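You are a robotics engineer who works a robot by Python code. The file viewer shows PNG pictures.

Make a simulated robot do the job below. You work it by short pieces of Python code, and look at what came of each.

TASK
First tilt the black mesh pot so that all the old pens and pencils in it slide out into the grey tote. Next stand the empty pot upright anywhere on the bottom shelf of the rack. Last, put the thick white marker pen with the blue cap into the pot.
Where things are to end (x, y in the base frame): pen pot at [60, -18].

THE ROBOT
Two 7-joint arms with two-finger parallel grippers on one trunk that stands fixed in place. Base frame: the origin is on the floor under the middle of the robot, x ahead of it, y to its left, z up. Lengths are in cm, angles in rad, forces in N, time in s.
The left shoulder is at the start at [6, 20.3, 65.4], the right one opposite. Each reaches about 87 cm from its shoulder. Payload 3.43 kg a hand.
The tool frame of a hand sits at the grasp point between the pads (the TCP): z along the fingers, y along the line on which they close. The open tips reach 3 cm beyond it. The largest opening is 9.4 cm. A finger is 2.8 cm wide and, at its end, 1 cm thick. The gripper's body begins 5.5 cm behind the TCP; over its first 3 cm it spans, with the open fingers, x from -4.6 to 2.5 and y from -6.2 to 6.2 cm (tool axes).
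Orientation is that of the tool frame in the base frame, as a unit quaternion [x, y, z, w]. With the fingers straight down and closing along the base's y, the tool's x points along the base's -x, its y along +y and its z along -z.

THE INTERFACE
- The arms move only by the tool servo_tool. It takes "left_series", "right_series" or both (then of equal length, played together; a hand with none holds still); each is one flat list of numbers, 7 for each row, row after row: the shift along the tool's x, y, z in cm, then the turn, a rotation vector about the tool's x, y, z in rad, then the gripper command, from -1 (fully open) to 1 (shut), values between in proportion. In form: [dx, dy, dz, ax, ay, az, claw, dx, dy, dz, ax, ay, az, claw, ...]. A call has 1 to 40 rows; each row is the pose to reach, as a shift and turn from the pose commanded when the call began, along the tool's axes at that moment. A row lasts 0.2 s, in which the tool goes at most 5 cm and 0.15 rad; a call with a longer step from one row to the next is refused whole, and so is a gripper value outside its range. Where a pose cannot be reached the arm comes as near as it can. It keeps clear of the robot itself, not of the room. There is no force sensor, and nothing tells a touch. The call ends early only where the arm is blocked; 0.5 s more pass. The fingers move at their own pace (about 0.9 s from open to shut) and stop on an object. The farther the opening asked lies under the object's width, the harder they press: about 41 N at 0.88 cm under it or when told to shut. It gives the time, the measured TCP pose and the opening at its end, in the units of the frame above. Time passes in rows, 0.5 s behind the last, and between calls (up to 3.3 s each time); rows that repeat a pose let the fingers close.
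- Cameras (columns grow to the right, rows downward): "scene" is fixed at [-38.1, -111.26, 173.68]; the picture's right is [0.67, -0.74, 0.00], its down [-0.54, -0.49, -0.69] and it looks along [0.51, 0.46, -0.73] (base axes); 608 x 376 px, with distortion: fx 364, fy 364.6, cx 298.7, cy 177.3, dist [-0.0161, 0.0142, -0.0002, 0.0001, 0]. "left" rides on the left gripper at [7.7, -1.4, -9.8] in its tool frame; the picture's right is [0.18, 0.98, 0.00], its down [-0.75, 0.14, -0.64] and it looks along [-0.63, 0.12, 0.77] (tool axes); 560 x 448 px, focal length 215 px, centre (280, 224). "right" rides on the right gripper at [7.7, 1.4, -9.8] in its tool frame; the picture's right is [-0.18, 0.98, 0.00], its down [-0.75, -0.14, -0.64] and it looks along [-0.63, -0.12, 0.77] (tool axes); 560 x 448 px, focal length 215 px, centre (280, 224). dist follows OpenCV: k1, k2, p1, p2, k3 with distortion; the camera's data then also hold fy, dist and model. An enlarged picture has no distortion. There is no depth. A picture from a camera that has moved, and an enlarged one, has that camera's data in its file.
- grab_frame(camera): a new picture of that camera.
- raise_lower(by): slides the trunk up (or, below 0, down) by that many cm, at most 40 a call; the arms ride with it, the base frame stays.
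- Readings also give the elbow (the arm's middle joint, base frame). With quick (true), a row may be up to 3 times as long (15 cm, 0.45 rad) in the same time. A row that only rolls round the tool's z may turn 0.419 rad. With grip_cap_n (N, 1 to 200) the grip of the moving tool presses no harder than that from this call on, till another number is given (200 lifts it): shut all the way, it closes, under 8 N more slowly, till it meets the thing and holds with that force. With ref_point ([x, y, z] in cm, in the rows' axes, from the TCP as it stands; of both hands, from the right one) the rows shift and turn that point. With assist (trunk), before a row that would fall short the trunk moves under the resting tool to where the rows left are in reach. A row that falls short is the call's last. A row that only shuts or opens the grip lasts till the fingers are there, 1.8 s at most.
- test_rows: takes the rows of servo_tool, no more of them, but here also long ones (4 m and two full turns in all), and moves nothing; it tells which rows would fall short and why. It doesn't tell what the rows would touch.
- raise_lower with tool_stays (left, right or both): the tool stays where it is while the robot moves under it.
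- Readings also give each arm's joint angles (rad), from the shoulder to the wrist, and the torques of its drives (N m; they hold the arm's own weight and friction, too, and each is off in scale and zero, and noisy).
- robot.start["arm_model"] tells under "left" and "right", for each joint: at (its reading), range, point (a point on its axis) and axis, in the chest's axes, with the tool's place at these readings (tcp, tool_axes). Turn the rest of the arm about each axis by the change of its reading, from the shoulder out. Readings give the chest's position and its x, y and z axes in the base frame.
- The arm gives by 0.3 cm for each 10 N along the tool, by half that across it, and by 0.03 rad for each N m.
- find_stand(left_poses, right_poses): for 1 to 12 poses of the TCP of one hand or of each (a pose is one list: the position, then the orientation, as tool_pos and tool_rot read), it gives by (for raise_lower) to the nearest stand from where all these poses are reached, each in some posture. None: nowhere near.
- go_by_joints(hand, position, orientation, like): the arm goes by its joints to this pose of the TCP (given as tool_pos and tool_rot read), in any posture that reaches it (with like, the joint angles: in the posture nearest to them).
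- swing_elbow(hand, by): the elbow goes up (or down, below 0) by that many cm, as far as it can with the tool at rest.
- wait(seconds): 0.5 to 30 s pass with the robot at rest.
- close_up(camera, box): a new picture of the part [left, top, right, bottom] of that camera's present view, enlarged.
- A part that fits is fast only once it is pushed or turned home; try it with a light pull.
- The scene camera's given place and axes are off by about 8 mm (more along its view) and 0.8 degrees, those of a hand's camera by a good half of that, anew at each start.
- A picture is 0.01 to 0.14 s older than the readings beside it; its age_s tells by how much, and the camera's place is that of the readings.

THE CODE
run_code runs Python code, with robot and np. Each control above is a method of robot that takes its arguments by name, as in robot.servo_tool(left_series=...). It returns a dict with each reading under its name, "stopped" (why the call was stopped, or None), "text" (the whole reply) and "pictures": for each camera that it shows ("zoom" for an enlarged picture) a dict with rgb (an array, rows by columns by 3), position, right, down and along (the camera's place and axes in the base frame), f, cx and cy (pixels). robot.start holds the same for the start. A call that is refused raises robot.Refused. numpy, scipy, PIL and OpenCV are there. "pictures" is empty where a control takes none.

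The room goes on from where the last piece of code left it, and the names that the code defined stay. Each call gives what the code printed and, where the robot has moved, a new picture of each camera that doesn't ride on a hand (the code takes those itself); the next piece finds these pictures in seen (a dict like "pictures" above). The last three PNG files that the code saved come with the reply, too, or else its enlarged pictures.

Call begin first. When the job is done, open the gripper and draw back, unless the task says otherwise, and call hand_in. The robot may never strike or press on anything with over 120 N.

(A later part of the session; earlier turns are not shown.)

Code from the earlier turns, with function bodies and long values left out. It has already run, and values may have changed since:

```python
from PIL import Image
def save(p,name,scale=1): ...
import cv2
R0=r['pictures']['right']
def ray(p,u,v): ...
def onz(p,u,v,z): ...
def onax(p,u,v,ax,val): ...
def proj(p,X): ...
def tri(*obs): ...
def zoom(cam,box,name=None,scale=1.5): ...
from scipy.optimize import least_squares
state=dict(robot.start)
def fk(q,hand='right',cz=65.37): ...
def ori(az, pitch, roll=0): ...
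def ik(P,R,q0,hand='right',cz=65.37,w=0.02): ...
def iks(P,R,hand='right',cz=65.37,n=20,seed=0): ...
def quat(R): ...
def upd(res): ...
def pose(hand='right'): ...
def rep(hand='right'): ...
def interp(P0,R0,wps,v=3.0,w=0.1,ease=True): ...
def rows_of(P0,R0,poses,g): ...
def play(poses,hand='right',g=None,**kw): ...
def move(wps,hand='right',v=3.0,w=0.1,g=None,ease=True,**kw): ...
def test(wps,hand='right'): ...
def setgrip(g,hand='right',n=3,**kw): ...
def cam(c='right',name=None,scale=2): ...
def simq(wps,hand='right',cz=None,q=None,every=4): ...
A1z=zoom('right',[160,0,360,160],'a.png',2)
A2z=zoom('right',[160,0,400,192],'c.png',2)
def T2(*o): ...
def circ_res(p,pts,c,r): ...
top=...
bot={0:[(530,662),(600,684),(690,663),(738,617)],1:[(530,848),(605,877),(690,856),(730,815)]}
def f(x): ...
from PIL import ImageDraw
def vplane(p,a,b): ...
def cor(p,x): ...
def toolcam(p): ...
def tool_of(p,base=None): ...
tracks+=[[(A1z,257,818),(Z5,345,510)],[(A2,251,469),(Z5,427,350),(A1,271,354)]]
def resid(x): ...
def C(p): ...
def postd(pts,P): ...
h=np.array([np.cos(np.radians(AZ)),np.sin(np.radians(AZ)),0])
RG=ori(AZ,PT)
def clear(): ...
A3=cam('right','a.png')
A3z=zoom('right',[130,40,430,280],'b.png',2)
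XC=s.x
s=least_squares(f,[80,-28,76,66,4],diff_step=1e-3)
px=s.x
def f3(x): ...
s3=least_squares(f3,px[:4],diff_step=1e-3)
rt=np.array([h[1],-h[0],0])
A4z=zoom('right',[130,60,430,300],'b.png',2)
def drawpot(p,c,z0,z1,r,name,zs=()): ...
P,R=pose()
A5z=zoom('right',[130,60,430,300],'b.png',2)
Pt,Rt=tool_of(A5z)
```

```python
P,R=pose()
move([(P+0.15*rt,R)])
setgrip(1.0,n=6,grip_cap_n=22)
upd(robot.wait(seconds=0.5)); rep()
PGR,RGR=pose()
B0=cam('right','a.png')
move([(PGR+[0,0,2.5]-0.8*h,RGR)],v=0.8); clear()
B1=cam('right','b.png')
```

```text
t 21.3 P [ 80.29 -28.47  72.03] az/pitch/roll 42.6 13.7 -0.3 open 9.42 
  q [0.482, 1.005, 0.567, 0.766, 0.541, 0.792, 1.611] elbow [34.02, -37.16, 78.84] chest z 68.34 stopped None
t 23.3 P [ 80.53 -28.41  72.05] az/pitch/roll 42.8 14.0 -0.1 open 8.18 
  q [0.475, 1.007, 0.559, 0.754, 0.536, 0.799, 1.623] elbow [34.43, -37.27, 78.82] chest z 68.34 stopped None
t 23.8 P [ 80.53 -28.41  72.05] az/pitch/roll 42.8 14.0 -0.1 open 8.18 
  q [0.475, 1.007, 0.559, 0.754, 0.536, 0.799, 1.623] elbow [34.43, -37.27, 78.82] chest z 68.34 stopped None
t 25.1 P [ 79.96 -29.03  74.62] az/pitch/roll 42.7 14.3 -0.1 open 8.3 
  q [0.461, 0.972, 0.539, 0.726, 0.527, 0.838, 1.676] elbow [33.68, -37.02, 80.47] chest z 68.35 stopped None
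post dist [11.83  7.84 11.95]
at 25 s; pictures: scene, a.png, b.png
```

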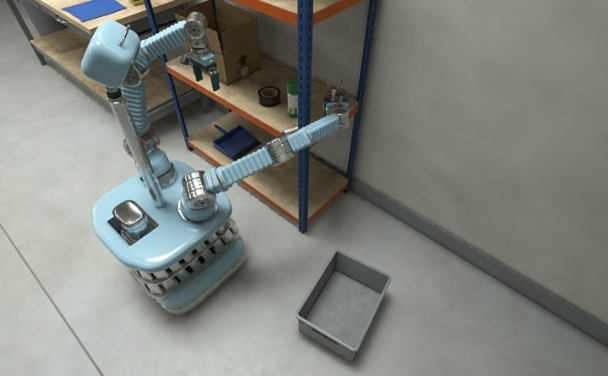

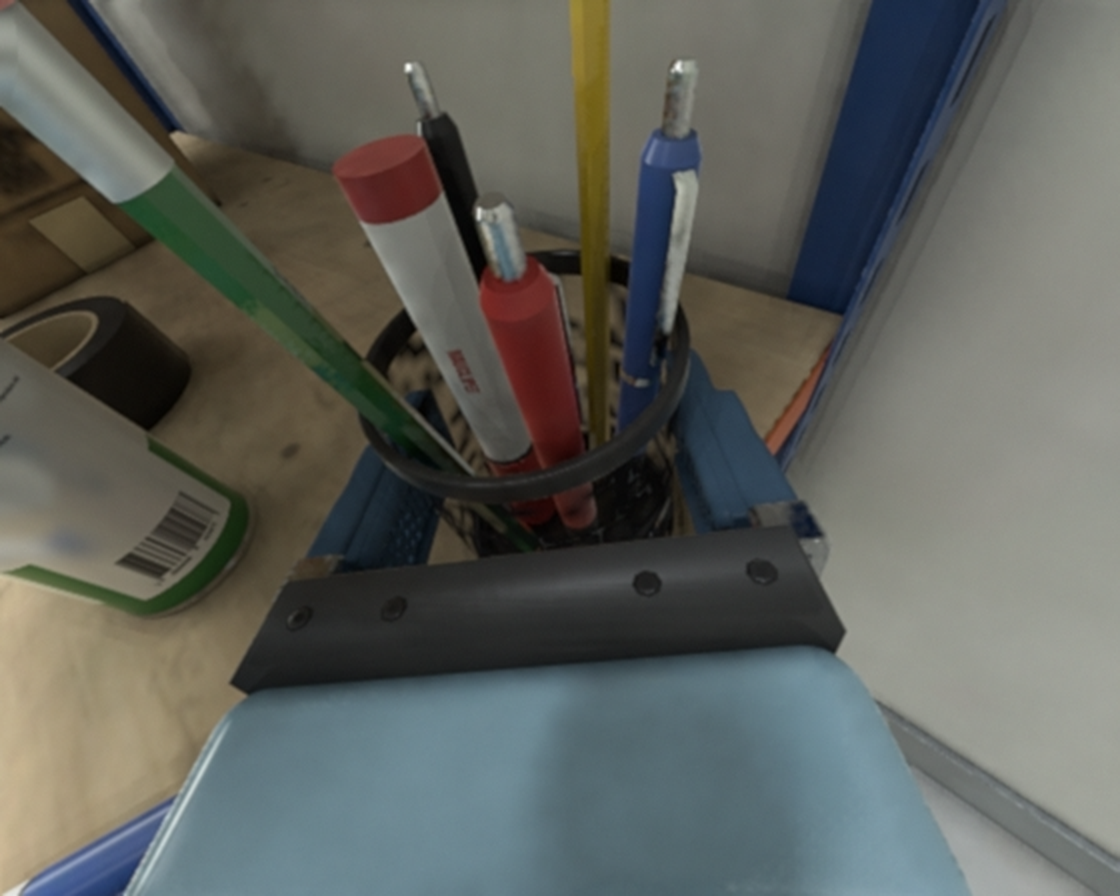

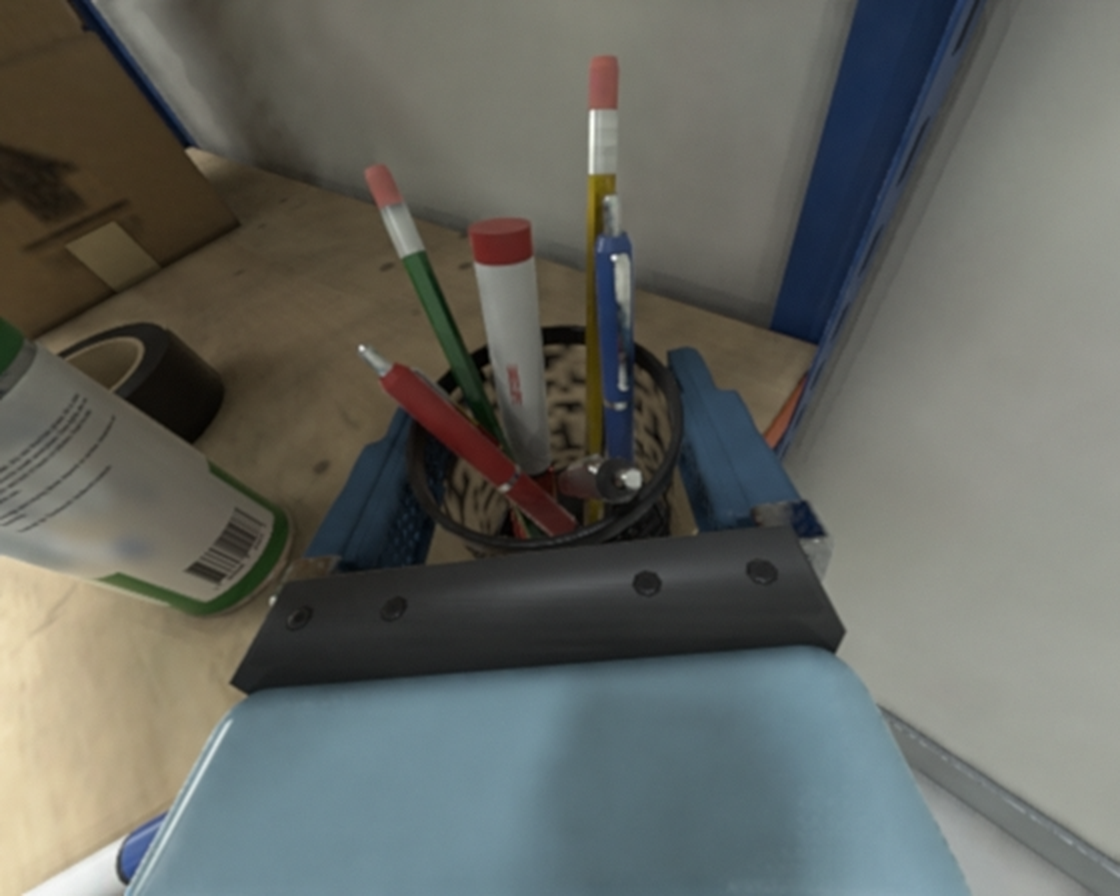

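```python
Zs=zoom('scene',[295,75,366,135],'a.png',2)
B1z=zoom('right',[150,120,410,328],'b.png',2)
drawpot(C(B1z),[80.75,-27.8],66.25,76.03,4.07,'b.png')
print(state['text'])
Lz=zoom('left',[0,100,280,324],'c.png',2)
```

```text
clock: 25.1
left_tool_pos: [31.32, -2.05, 98.21]
left_tool_rot: [-0.001, 1.0, 0.0, -0.001]
left_opening: 9.41
left_joint angles: [-1.234, 0.358, -0.379, 1.066, -0.106, 2.005, 0.829]
left_joint torques: [-2.36, -5.75, 0.53, -4.49, 0.05, 0.0, -0.1]
left_elbow: [12.46, 17.86, 102.27]
right_tool_pos: [79.96, -29.03, 74.62]
right_tool_rot: [0.735, 0.288, 0.572, -0.223]
right_opening: 8.3
right_joint angles: [0.461, 0.972, 0.539, 0.726, 0.527, 0.838, 1.676]
right_joint torques: [-9.46, -22.95, 6.21, -4.32, 0.91, -0.09, 0.02]
right_elbow: [33.68, -37.02, 80.47]
right joints allow a turn about the tool's z of: [1.396, -5.061]
trunk travel left (down, up): [-23.9, 1.1]
chest position: [0.19, -0.12, 68.35]
chest axes: [[1.0, 0.0, -0.0025], [0.0, 1.0, 0.0012], [0.0025, -0.0012, 1.0]]
at 25 s; pictures: a.png, b.png, c.png
```

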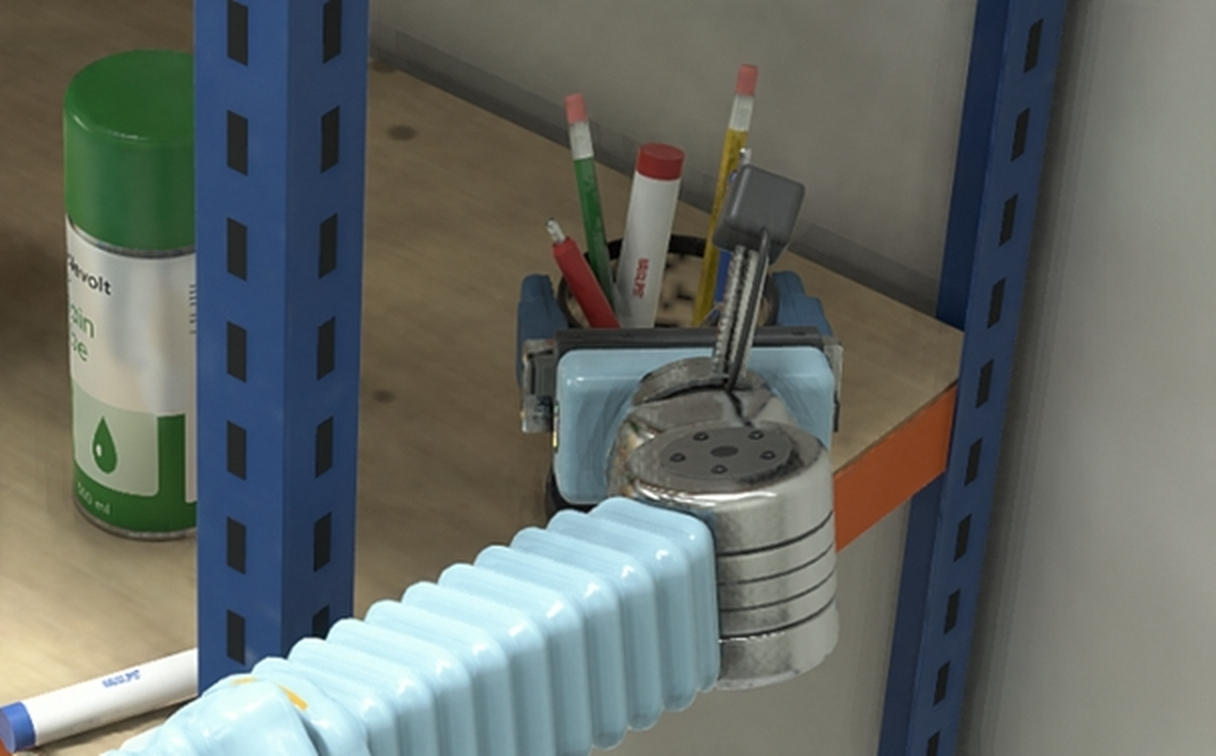

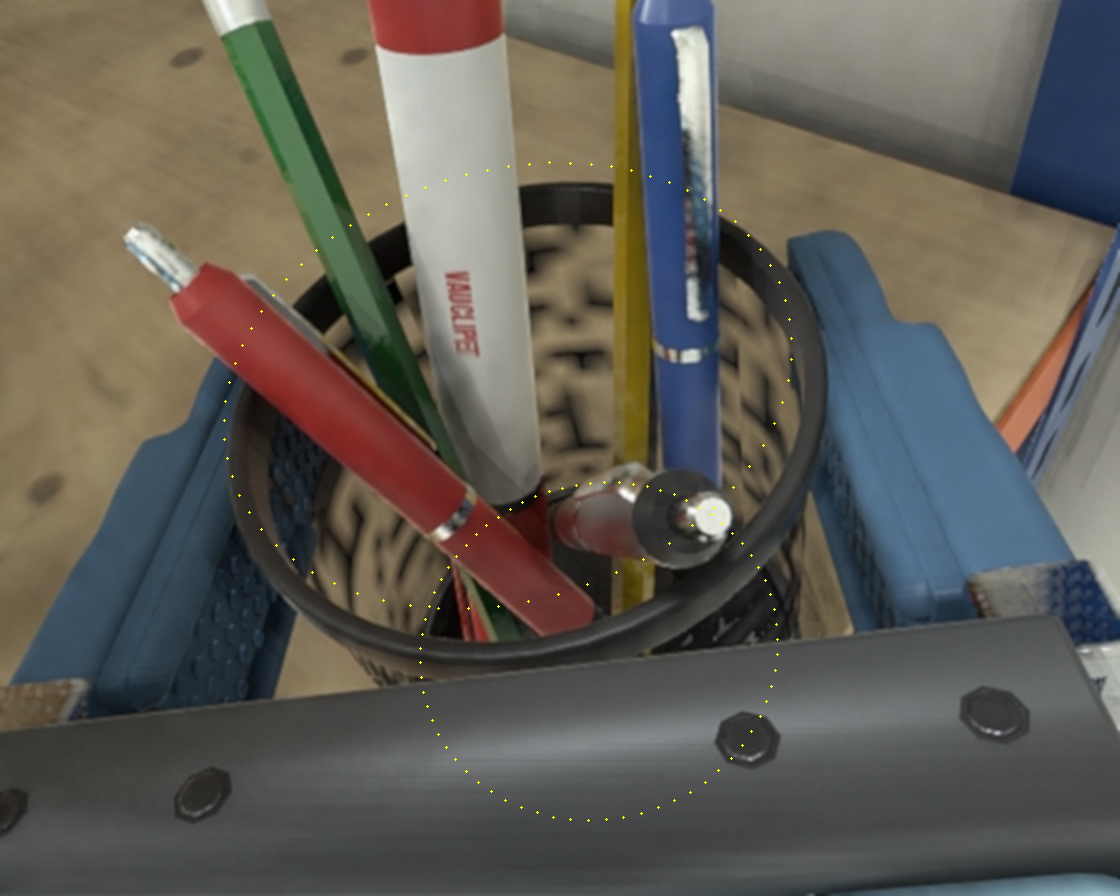

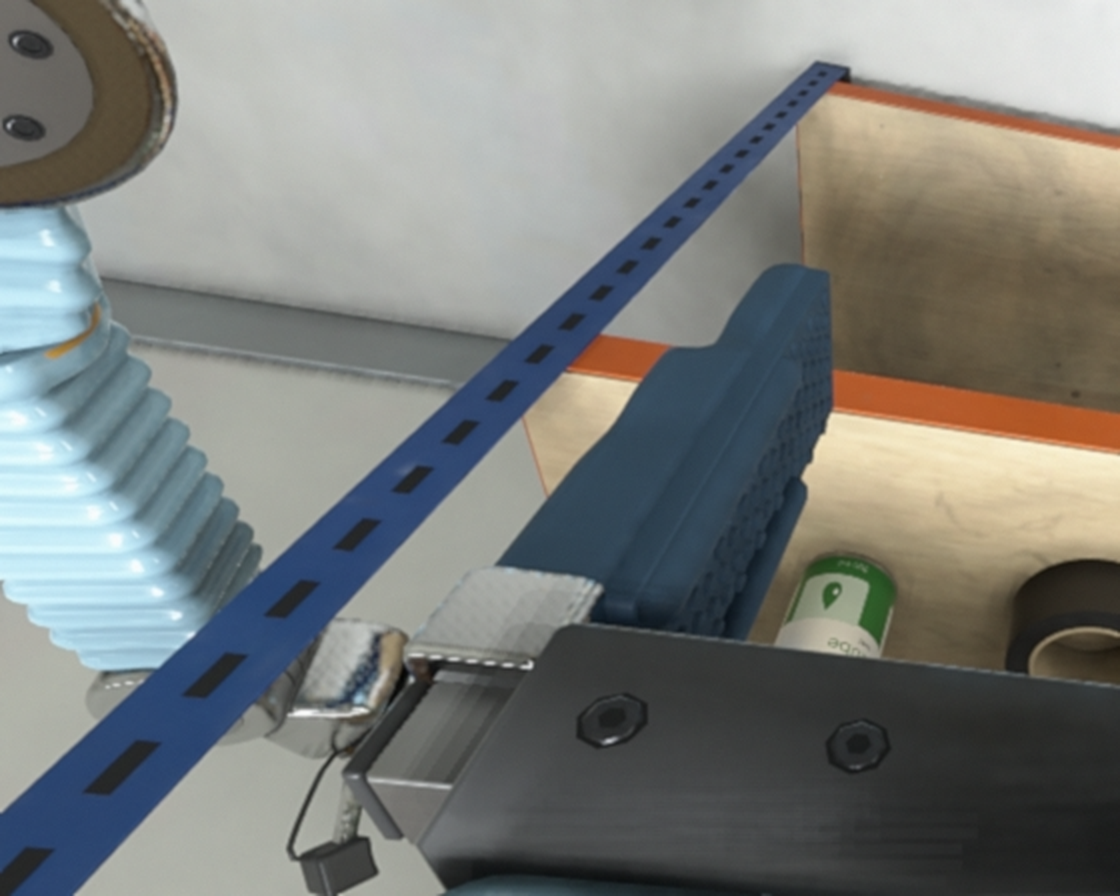

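```python
def fitrim(p,pts,r=4.07,x0=(80.5,-28,76)):
    s=least_squares(lambda x: circ_res(C(p),pts,x,r),x0,diff_step=1e-4); return s.x,np.round(s.fun,1)
print('before close',fitrim(A5z,[(215,445),(285,352),(590,243),(700,263),(815,365),(826,420),(203,550),(460,680),(600,640)]))
print('closed',fitrim(B0,[(358,400),(366,357),(402,312),(565,249),(685,312),(690,350),(500,487),(600,455)]))
print('after',fitrim(B1z,[(228,460),(238,385),(298,298),(375,238),(560,182),(740,220),(800,285),(827,380),(480,658),(620,626)]))
print(fitrim(B1,[(407,450),(440,380),(480,348),(565,326),(640,345),(675,380),(684,420),(530,545)]))
```

```text
before close (array([ 80.94, -27.96,  76.24]), array([0.9, 1.8, 2.6, 2.9, 0.9, 5.2, 4.2, 2.7, 8.4]))
closed (array([ 80.85, -27.99,  76.14]), array([0.2, 0.9, 1.4, 0.4, 0.2, 1. , 1.3, 1.8]))
after (array([ 80.42, -28.5 ,  76.21]), array([0.7, 3.4, 1.7, 3.6, 3.3, 3.9, 0.9, 1.2, 0.9, 4.2]))
(array([ 80.44, -28.48,  76.12]), array([1.2, 0.7, 0.2, 1.1, 0.8, 0.8, 0.7, 1.1]))
at 25 s; pictures: none, as the robot has not moved
```

```python
setgrip(-1.0,n=3)
G2=np.array([80.35,-28.42,71.8])-0.2*h
move([(G2,RG)],v=0.8); clear()
B2=cam('right','a.png')
setgrip(1.0,n=6,grip_cap_n=200)
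upd(robot.wait(seconds=0.5)); rep(); print(state['right_joint torques'])
PGR,RGR=pose()
B3=cam('right','b.png')
move([(PGR+[0,0,1.0],RGR)],v=0.3); clear(); print(state['right_joint torques'])
B4=cam('right','c.png')
```

```text
t 26.4 P [ 79.92 -28.93  74.66] az/pitch/roll 42.9 14.0 0.0 open 9.4 
  q [0.464, 0.969, 0.541, 0.735, 0.531, 0.834, 1.674] elbow [33.4, -37.09, 80.3] chest z 68.34 stopped None
t 27.8 P [ 80.22 -28.52  71.65] az/pitch/roll 42.8 14.0 0.1 open 9.4 
  q [0.489, 1.0, 0.562, 0.78, 0.548, 0.792, 1.607] elbow [33.88, -37.86, 79.17] chest z 68.34 stopped None
post dist [11.83  7.85 11.76]
t 29.8 P [ 80.25 -28.49  71.67] az/pitch/roll 42.8 14.1 -0.1 open 8.17 
  q [0.487, 1.0, 0.56, 0.778, 0.548, 0.792, 1.607] elbow [33.88, -37.86, 79.17] chest z 68.34 stopped None
t 30.3 P [ 80.25 -28.49  71.67] az/pitch/roll 42.8 14.1 -0.1 open 8.17 
  q [0.487, 1.0, 0.56, 0.778, 0.548, 0.792, 1.607] elbow [33.88, -37.86, 79.17] chest z 68.34 stopped None
[-9.13, -23.32, 6.84, -4.19, 0.92, -0.1, 0.06]
t 31.8 P [ 80.04 -28.67  72.79] az/pitch/roll 42.9 14.0 0.0 open 8.17 
  q [0.478, 0.986, 0.553, 0.771, 0.545, 0.801, 1.627] elbow [33.54, -37.24, 79.61] chest z 68.34 stopped None
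post dist [11.79  7.71 11.67]
[-9.67, -24.81, 7.7, -4.43, 1.24, -0.2, 0.05]
at 32 s; pictures: scene, a.png, b.png, c.png
```

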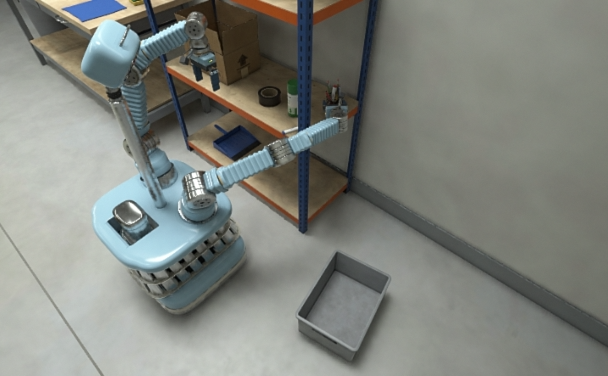

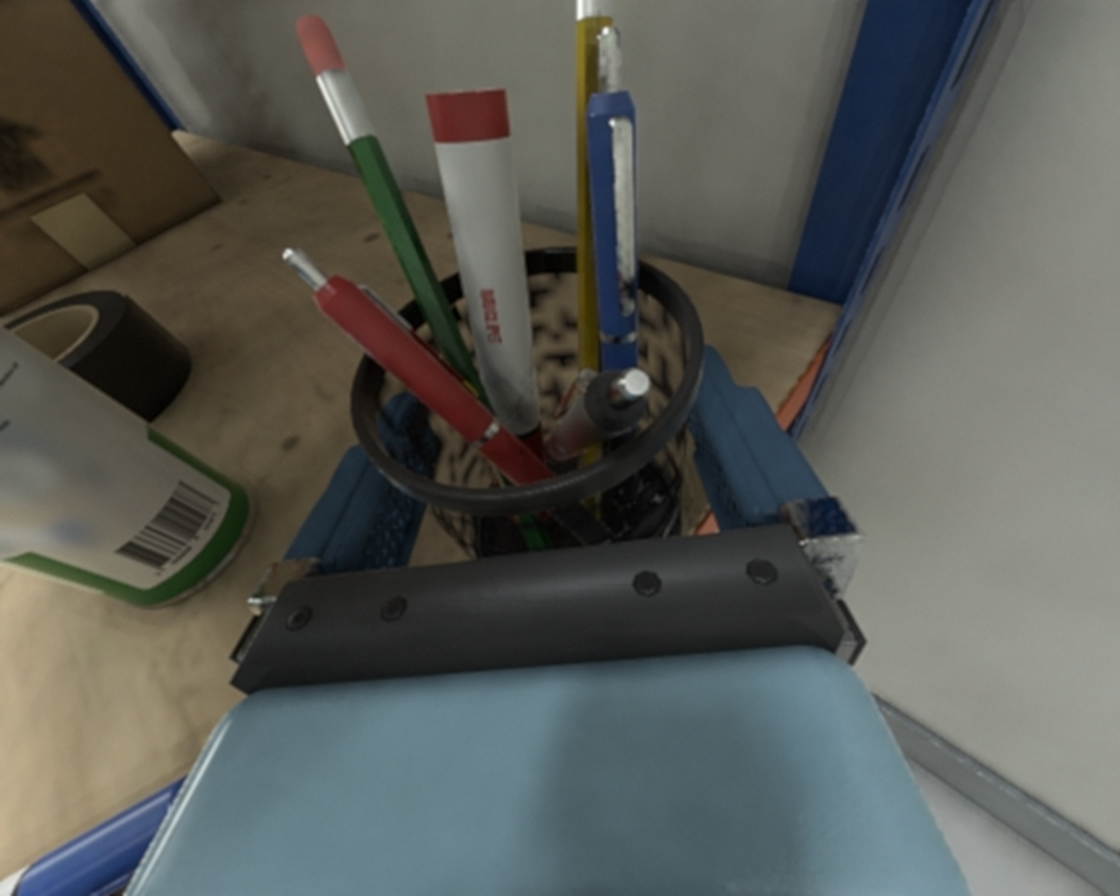

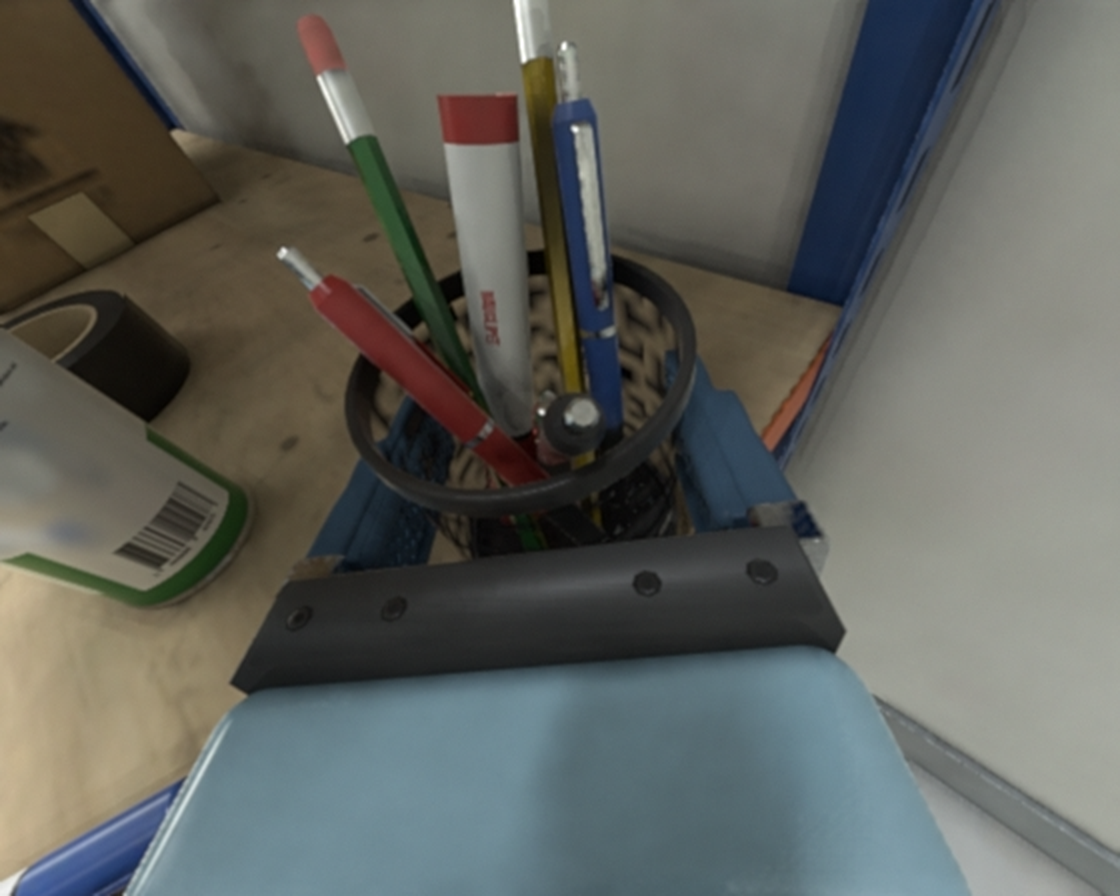

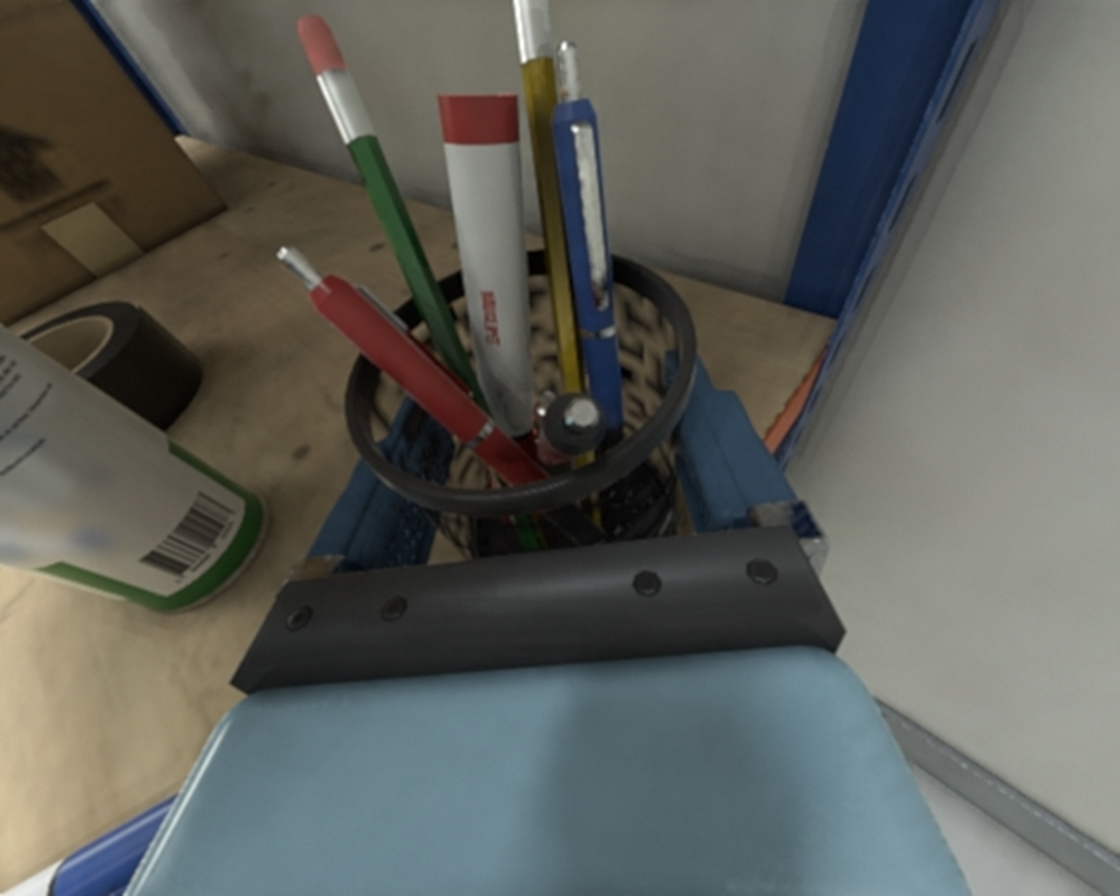

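```python
def rimdiff(a,b):
    A=cv2.cvtColor(a['rgb'],cv2.COLOR_RGB2GRAY).astype(np.float32);B=cv2.cvtColor(b['rgb'],cv2.COLOR_RGB2GRAY).astype(np.float32)
    t=A[232:262,200:310]; r=cv2.matchTemplate(B[212:282,180:330],t,cv2.TM_CCOEFF_NORMED); _,m,_,l=cv2.minMaxLoc(r); return round(m,2),(l[0]-20,l[1]-20)
move([(PGR+[0,0,2.3]-0.8*h,RGR)],v=0.5); clear()
upd(robot.wait(seconds=2))
B5=cam('right','a.png'); m=rimdiff(B3,B5); print(m)
if m[0]>0.8 and max(map(abs,m[1]))<=1:
    move([(PGR+[0,0,2.5]-9*h+[0,-2,0],RGR),(np.array([66,-48,74.5]),ori(35,14))],v=1.5,w=0.05); clear()
    B6=cam('right','b.png'); print(rimdiff(B3,B6))
```

```text
t 32.8 P [ 79.92 -28.91  73.9 ] az/pitch/roll 42.8 14.2 -0.0 open 8.17 
  q [0.475, 0.967, 0.545, 0.763, 0.543, 0.819, 1.649] elbow [33.38, -37.39, 80.37] chest z 68.34 stopped None
post dist [12.1   7.96 11.77]
(0.99, (0, 0))
t 39.4 P [ 65.97 -48.1   74.59] az/pitch/roll 35.2 14.1 -0.2 open 8.17 
  q [1.012, 0.691, 0.688, 1.131, 0.693, 0.922, 1.442] elbow [20.76, -46.61, 84.72] chest z 68.31 stopped None
post dist [30.3  25.71 16.67]
(0.81, (0, 0))
at 39 s; pictures: scene, a.png, b.png
```

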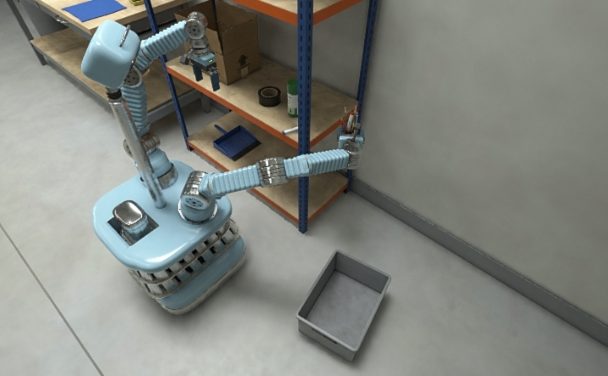

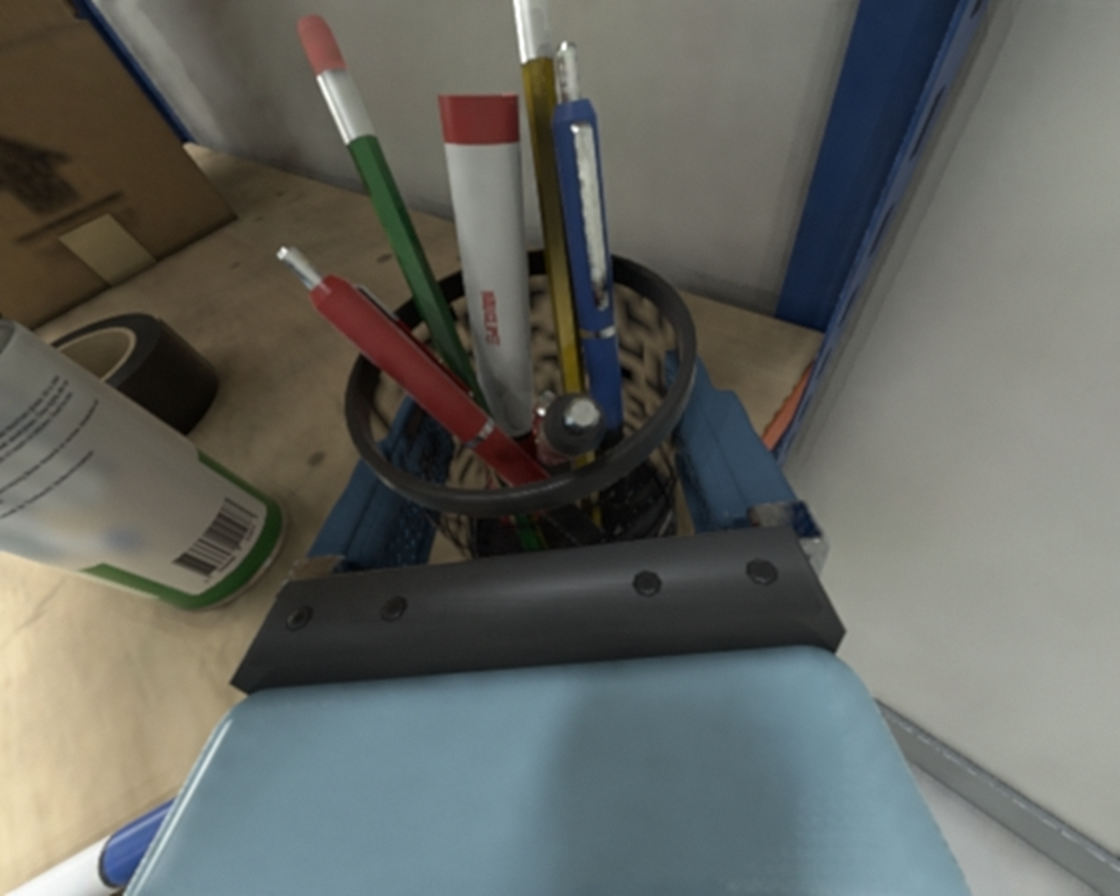

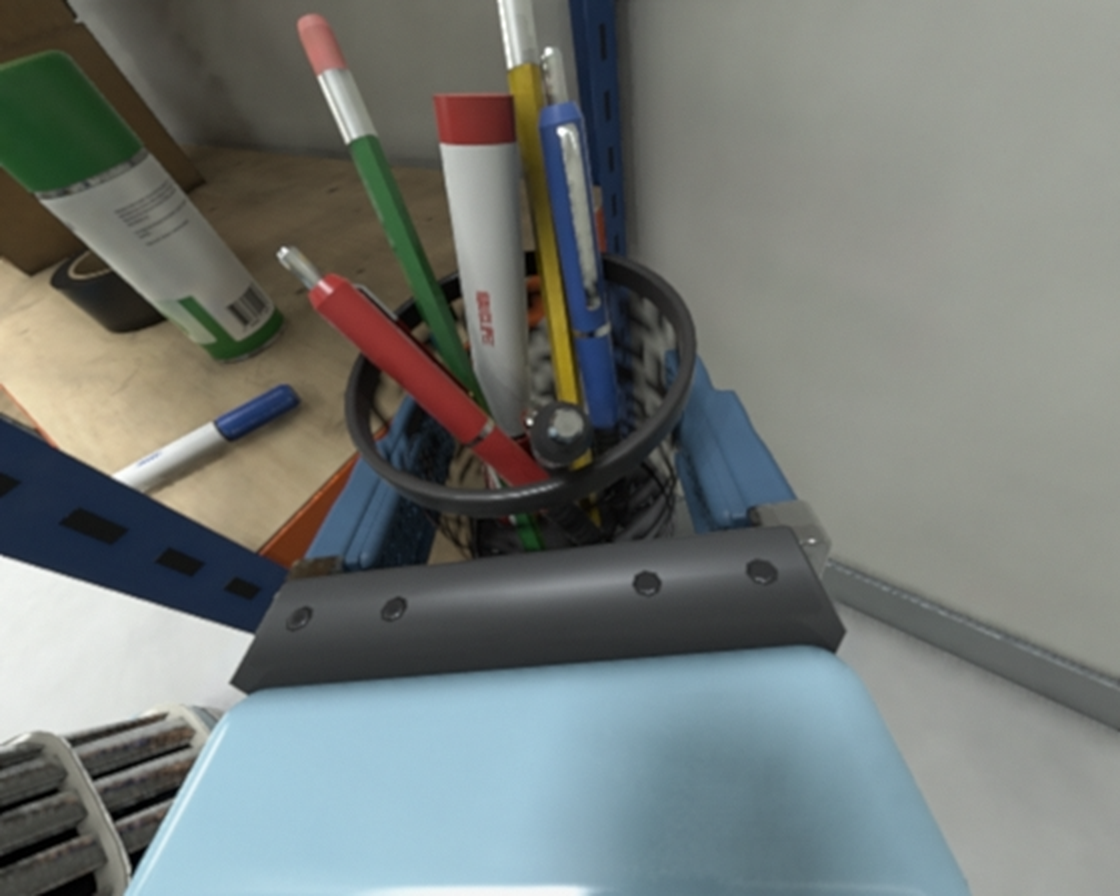

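```python
TC=np.array([32.1,-77.3,0]); ta=np.radians(10.4); TL=np.array([np.cos(ta),np.sin(ta),0]); TS=np.array([np.sin(ta),-np.cos(ta),0])
wps=[([55,-64,70],ori(-10,14)),([40,-76,63],ori(-50,14)),([28,-79,58],ori(-72,14))]
q=simq(wps); test(wps)
print('lowered')
G3=TC-7*TL+2*TS+[0,0,24]
q=simq([(G3,ori(-75,14)),(G3,ori(-75,14,-80)),(G3,ori(-75,14,-160))],q=q,cz=48)
```

```text
[ 64.23 -50.26  74.34] q [1.1  0.64 0.72 1.25 0.77 0.81 1.38] e 0.00 elb [ 18.35 -47.26  86.22] wr [ 46.82 -59.86  79.31]
[ 58.08 -59.42  71.45] q [1.47 0.57 0.94 1.56 1.2  0.41 0.99] e 0.00 elb [ 10.94 -48.49  87.82] wr [ 38.21 -60.45  76.41]
[ 50.   -68.    67.67] q [1.52 0.44 0.73 1.77 2.33 0.45 0.09] e 0.00 elb [  9.35 -46.46  90.78] wr [ 31.73 -60.13  72.64]
[ 40. -76.  63.] q [ 0.95  0.4  -0.14  1.85  2.86  0.73  0.05] e 0.06 elb [ 15.23 -43.73  92.11] wr [ 27.16 -60.81  67.97]
[ 28. -79.  58.] q [ 0.35  1.78 -2.05  1.94  2.86  1.    2.06] e 1.92 elb [ 36.86 -32.22  58.45] wr [ 22.88 -60.2   64.68]
every row is in reach
lowered
[ 27.7 -79.4  34.8] q [ 0.45  1.98 -2.19  1.91  2.86  0.98  2.32] e 1.59 elb [ 33.76 -32.14  31.3 ] wr [ 23.46 -60.48  41.68]
[ 25.58 -80.53  24.  ] q [ 0.48  2.06 -2.08  1.74  2.86  0.73  2.24] e 5.63 elb [ 32.26 -31.46  28.65] wr [ 24.78 -62.17  32.85]
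[ 25.58 -80.53  24.  ] q [ 0.48  2.06 -2.08  1.74  2.86  0.73  1.74] e 5.63 elb [ 32.26 -31.46  28.65] wr [ 24.78 -62.17  32.85]
[ 25.58 -80.53  24.  ] q [ 0.48  2.06 -2.08  1.74  2.86  0.73  1.23] e 5.63 elb [ 32.26 -31.46  28.65] wr [ 24.79 -62.17  32.85]
[ 25.58 -80.53  24.  ] q [ 0.48  2.06 -2.08  1.74  2.86  0.73  0.72] e 5.63 elb [ 32.27 -31.46  28.65] wr [ 24.79 -62.17  32.85]
[ 25.58 -80.53  24.  ] q [ 0.48  2.06 -2.08  1.74  2.86  0.73  0.21] e 5.63 elb [ 32.27 -31.46  28.65] wr [ 24.79 -62.17  32.85]
[ 25.58 -80.53  24.  ] q [ 0.48  2.06 -2.08  1.74  2.86  0.73 -0.29] e 5.64 elb [ 32.26 -31.46  28.65] wr [ 24.78 -62.17  32.84]
[ 25.58 -80.53  24.  ] q [ 0.48  2.06 -2.08  1.74  2.86  0.73 -0.42] e 5.64 elb [ 32.26 -31.46  28.65] wr [ 24.78 -62.17  32.84]
at 39 s; pictures: scene
```

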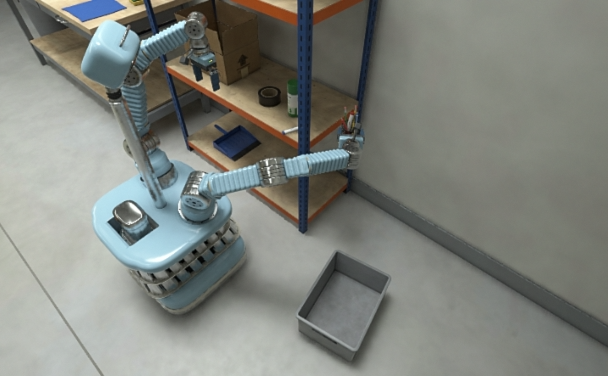

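```python
UP=RGR.T@np.array([0,0,1.])   # pot axis in tool frame
def tilt(R): return np.degrees(np.arccos(np.clip((R@UP)[2],-1,1)))
q0=np.array(state['right_joint angles']); cz=state['chest position'][2]
Pm,Rm=pose(); Pf0,Rf0,_=fk(q0,cz=cz)
ps=[]
N=26
for i in range(1,N+1):
    s=i/N; s=0.45*s+0.55*(3*s*s-2*s**3)
    q=q0.copy(); q[5]=q0[5]+s*(-0.55-q0[5])
    P,R,pts=fk(q,cz=cz); P=P+Pm-Pf0; R=R@Rf0.T@Rm
    ps.append((P,R))
    if i%4==0 or i==N: print(P,'tilt %.1f'%tilt(R),R[:,2])
print(robot.test_rows(right_series=rows_of(Pm,Rm,ps,1.0))['text'])
q1=simq([([45,-79,66],ori(-65,14)),([28,-80,56],ori(-75,14))],q=q)
q2=simq([(G3,ori(-78,14)),(G3,ori(-78,14,-80)),(G3,ori(-78,14,-160))],q=q1,cz=48)
```

```text
[ 67.51 -50.83  74.28] tilt 2.5 [ 0.87  0.43 -0.26]
[ 69.03 -55.34  74.05] tilt 6.1 [ 0.94  0.21 -0.27]
[ 69.48 -60.99  74.16] tilt 10.2 [ 0.96 -0.07 -0.26]
[ 68.37 -66.7   74.71] tilt 14.3 [ 0.91 -0.35 -0.24]
[ 66.04 -71.39  75.55] tilt 17.7 [ 0.79 -0.58 -0.2 ]
[ 63.53 -74.46  76.38] tilt 20.2 [ 0.67 -0.73 -0.16]
[ 62.58 -75.34  76.67] tilt 20.9 [ 0.62 -0.77 -0.14]
every row is in reach
[ 59.48 -75.83  75.29] q [ 1.1   0.66  0.73  1.25  0.62 -0.61  1.59] e 0.00 elb [ 18.76 -47.48  85.58] wr [ 47.37 -59.59  78.41]
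[ 47.9  -78.37  67.86] q [ 1.39  0.61  0.82  1.56  0.5  -0.78  2.05] e 0.00 elb [ 12.46 -49.17  86.34] wr [ 38.75 -60.58  72.36]
[ 34.8 -79.6  60. ] q [ 1.67  0.62  0.83  1.82  0.3  -0.94  2.37] e 0.00 elb [  6.54 -50.24  85.72] wr [ 28.33 -60.79  64.97]
[ 28. -80.  56.] q [ 1.78  0.66  0.8   1.9   0.18 -1.01  2.47] e 0.00 elb [  3.67 -50.87  84.42] wr [ 22.86 -60.79  60.96]
[ 27.19 -80.18  31.79] q [ 1.77  0.76  0.77  1.87  0.12 -1.07  2.48] e 0.00 elb [  3.46 -52.31  60.95] wr [ 22.39 -60.88  36.76]
[ 25.58 -80.53  24.  ] q [ 1.68  0.92  0.61  1.77  0.03 -1.15  2.32] e 0.00 elb [  4.89 -54.11  55.31] wr [ 21.45 -61.07  28.96]
[ 25.58 -80.53  24.  ] q [ 1.56  0.87  0.44  1.77  0.07 -1.14  1.94] e 0.00 elb [  7.84 -53.71  56.84] wr [ 21.45 -61.07  28.96]
[ 25.58 -80.53  24.  ] q [ 1.44  0.84  0.27  1.77  0.1  -1.13  1.55] e 0.00 elb [ 10.61 -53.15  57.89] wr [ 21.45 -61.07  28.96]
[ 25.58 -80.53  24.  ] q [ 1.32  0.82  0.1   1.77  0.12 -1.12  1.15] e 0.00 elb [ 13.28 -52.46  58.55] wr [ 21.45 -61.07  28.96]
[ 25.58 -80.53  24.  ] q [ 1.2   0.82 -0.06  1.77  0.15 -1.11  0.75] e 0.00 elb [ 15.89 -51.64  58.9 ] wr [ 21.45 -61.07  28.95]
[ 25.58 -80.53  24.  ] q [ 1.07  0.83 -0.22  1.77  0.17 -1.09  0.35] e 0.00 elb [ 18.54 -50.66  58.95] wr [ 21.45 -61.07  28.95]
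at 39 s; pictures: scene
```

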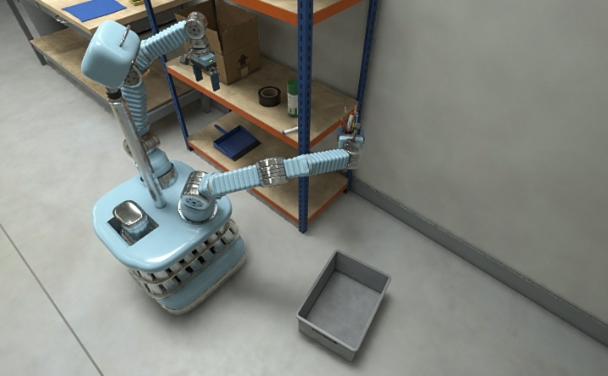

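```python
def level(R):
    z=R[:,2]; return ori(np.degrees(np.arctan2(z[1],z[0])),np.degrees(np.arcsin(-z[2])))
ps2=[(P,level(R)) for P,R in ps]
print(max(tilt(R) for P,R in ps2))
play(ps2)
B7=cam('right'); print(rimdiff(B3,B7))
wps=[([45,-79,66],ori(-65,14)),([28,-80,58],ori(-76,14))]
test(wps)
```

```text
5.9233207920488775
t 45.0 P [ 62.41 -75.39  76.43] az/pitch/roll -51.2 8.2 0.1 open 8.17 
  q [1.112, 0.757, 0.909, 1.14, 0.646, -0.618, 1.691] elbow [19.8, -48.13, 83.25] chest z 68.43 stopped None
(0.8, (0, 0))
every row is in reach
at 45 s; pictures: scene
```

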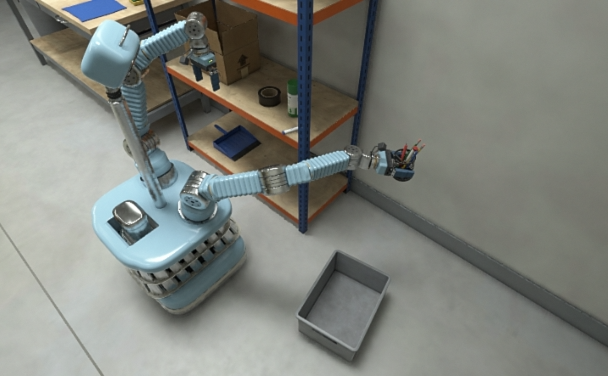

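```python
move(wps,v=2.2,w=0.06)
res=upd(robot.raise_lower(by=-20)); rep(); print(state['left_tool_pos'])
B8=cam('right','a.png'); print(rimdiff(B3,B8))
Zs=zoom('scene',[220,180,460,370],'b.png',2)
```

```text
t 50.6 P [ 28.07 -79.87  57.97] az/pitch/roll -75.8 14.1 -0.1 open 8.17 
  q [1.857, 0.642, 0.916, 1.918, 0.236, -1.007, 2.398] elbow [2.2, -49.93, 85.19] chest z 68.3 stopped None
t 53.6 P [ 28.05 -79.86  37.99] az/pitch/roll -75.6 14.0 0.1 open 8.17 
  q [1.859, 0.651, 0.922, 1.918, 0.227, -1.014, 2.4] elbow [2.27, -49.98, 65.32] chest z 48.47 stopped None
[31.29, -1.97, 78.43]
(0.8, (0, 0))
at 54 s; pictures: scene, a.png, b.png
```

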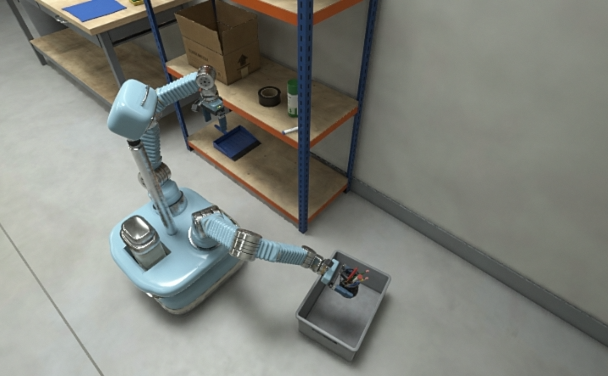

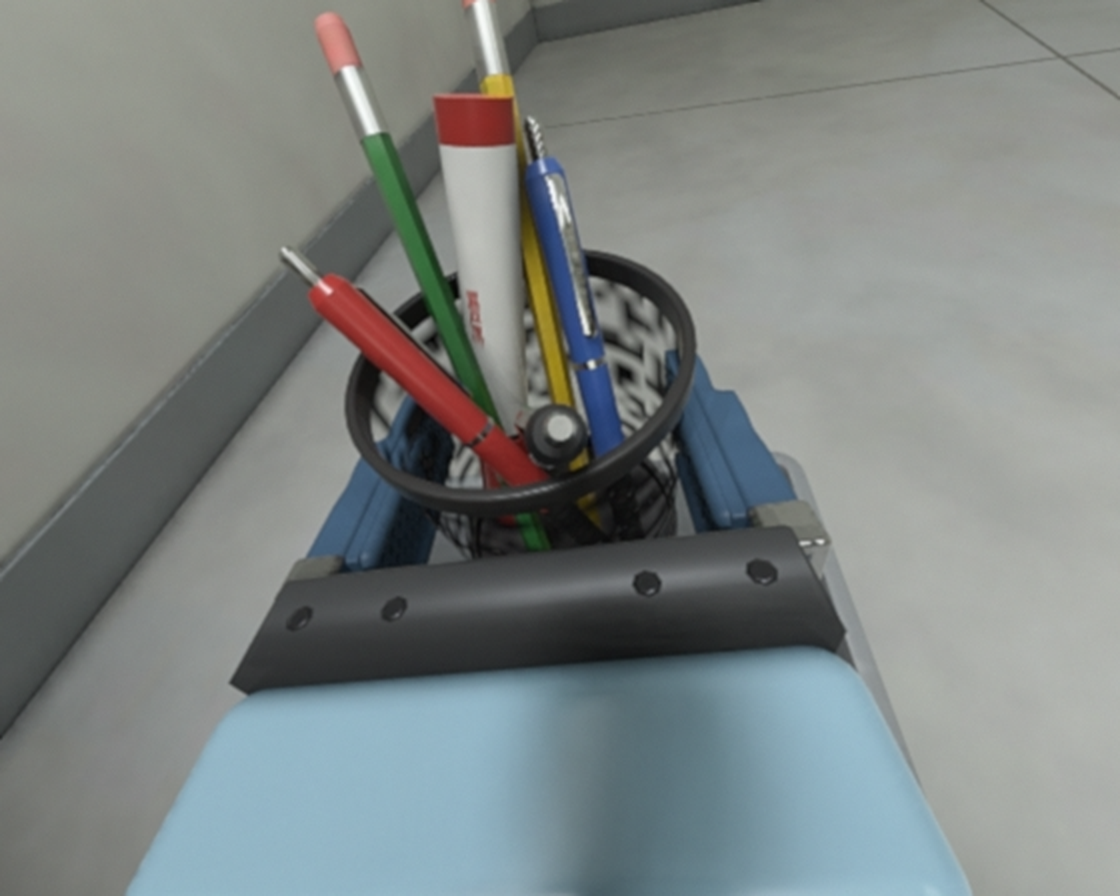

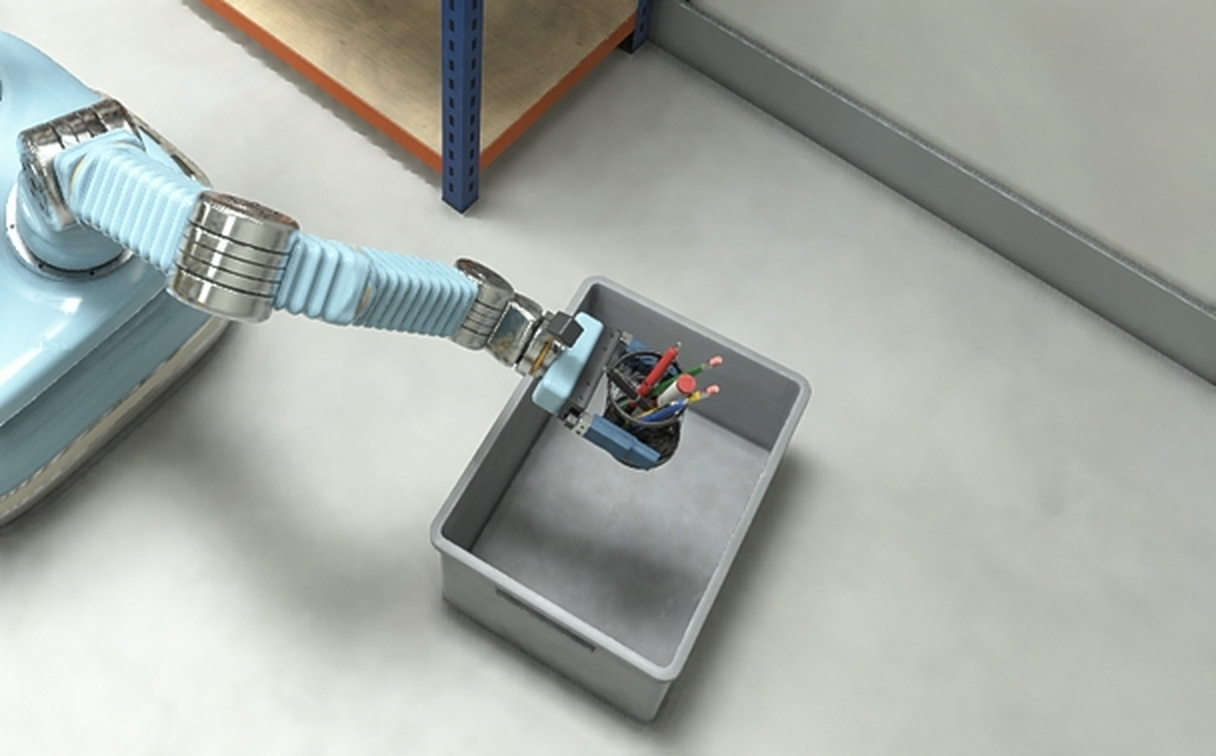

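```python
print(onz(C(B8),795/2,456/2,17), onz(C(B8),905/2,735/2,17))
print(T2((C(B8),790,460),(C(R0),127/1.5*2,125/1.5*2)))
print([onz(C(R0),u/1.5,v/1.5,17) for u,v in [(322,237),(242,267),(127,125),(225,70)]])
P,R=pose(); print(2*proj(Zs,P+R@np.array([0,4.8,3])),2*proj(Zs,P+R@np.array([7.7,1.4,-10.5])))
G3=TC-7*TL+1.5*TS+[0,0,24]
test([(G3,ori(-79,14)),(G3,ori(-79,14,-80)),(G3+[0,0,1],ori(-79,12,-160))])
move([(G3+[0,0,2],ori(-79,14))],v=2)
move([(G3,ori(-79,14,-55))],v=2,w=0.08)
B9=cam('right','a.png'); print(rimdiff(B3,B9))
Zs=zoom('scene',[270,235,430,370],'b.png',2)
```

```text
[ 14.66 -95.52  17.  ] [ 10.62 -76.9   17.  ]
(array([ 15.5 , -94.01,  18.54]), [0.0, 0.0])
[array([ 48.94, -60.52,  17.  ]), array([ 53.71, -88.  ,  17.  ]), array([ 15.47, -95.21,  17.  ]), array([ 10.45, -67.31,  17.  ])]
[657.19 459.35] [574.84 330.38]
every row is in reach
t 56.1 P [ 25.48 -79.86  26.03] az/pitch/roll -79.3 13.9 0.1 open 8.17 
  q [1.794, 0.948, 0.791, 1.817, 0.045, -1.178, 2.438] elbow [2.22, -54.17, 55.4] chest z 48.47 stopped None
t 59.7 P [ 25.41 -80.19  23.97] az/pitch/roll -78.8 14.2 -55.0 open 8.16 
  q [1.559, 0.873, 0.438, 1.772, 0.084, -1.157, 1.74] elbow [7.63, -53.6, 57.0] chest z 48.47 stopped None
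(0.3, (14, -19))
at 60 s; pictures: scene, a.png, b.png
```

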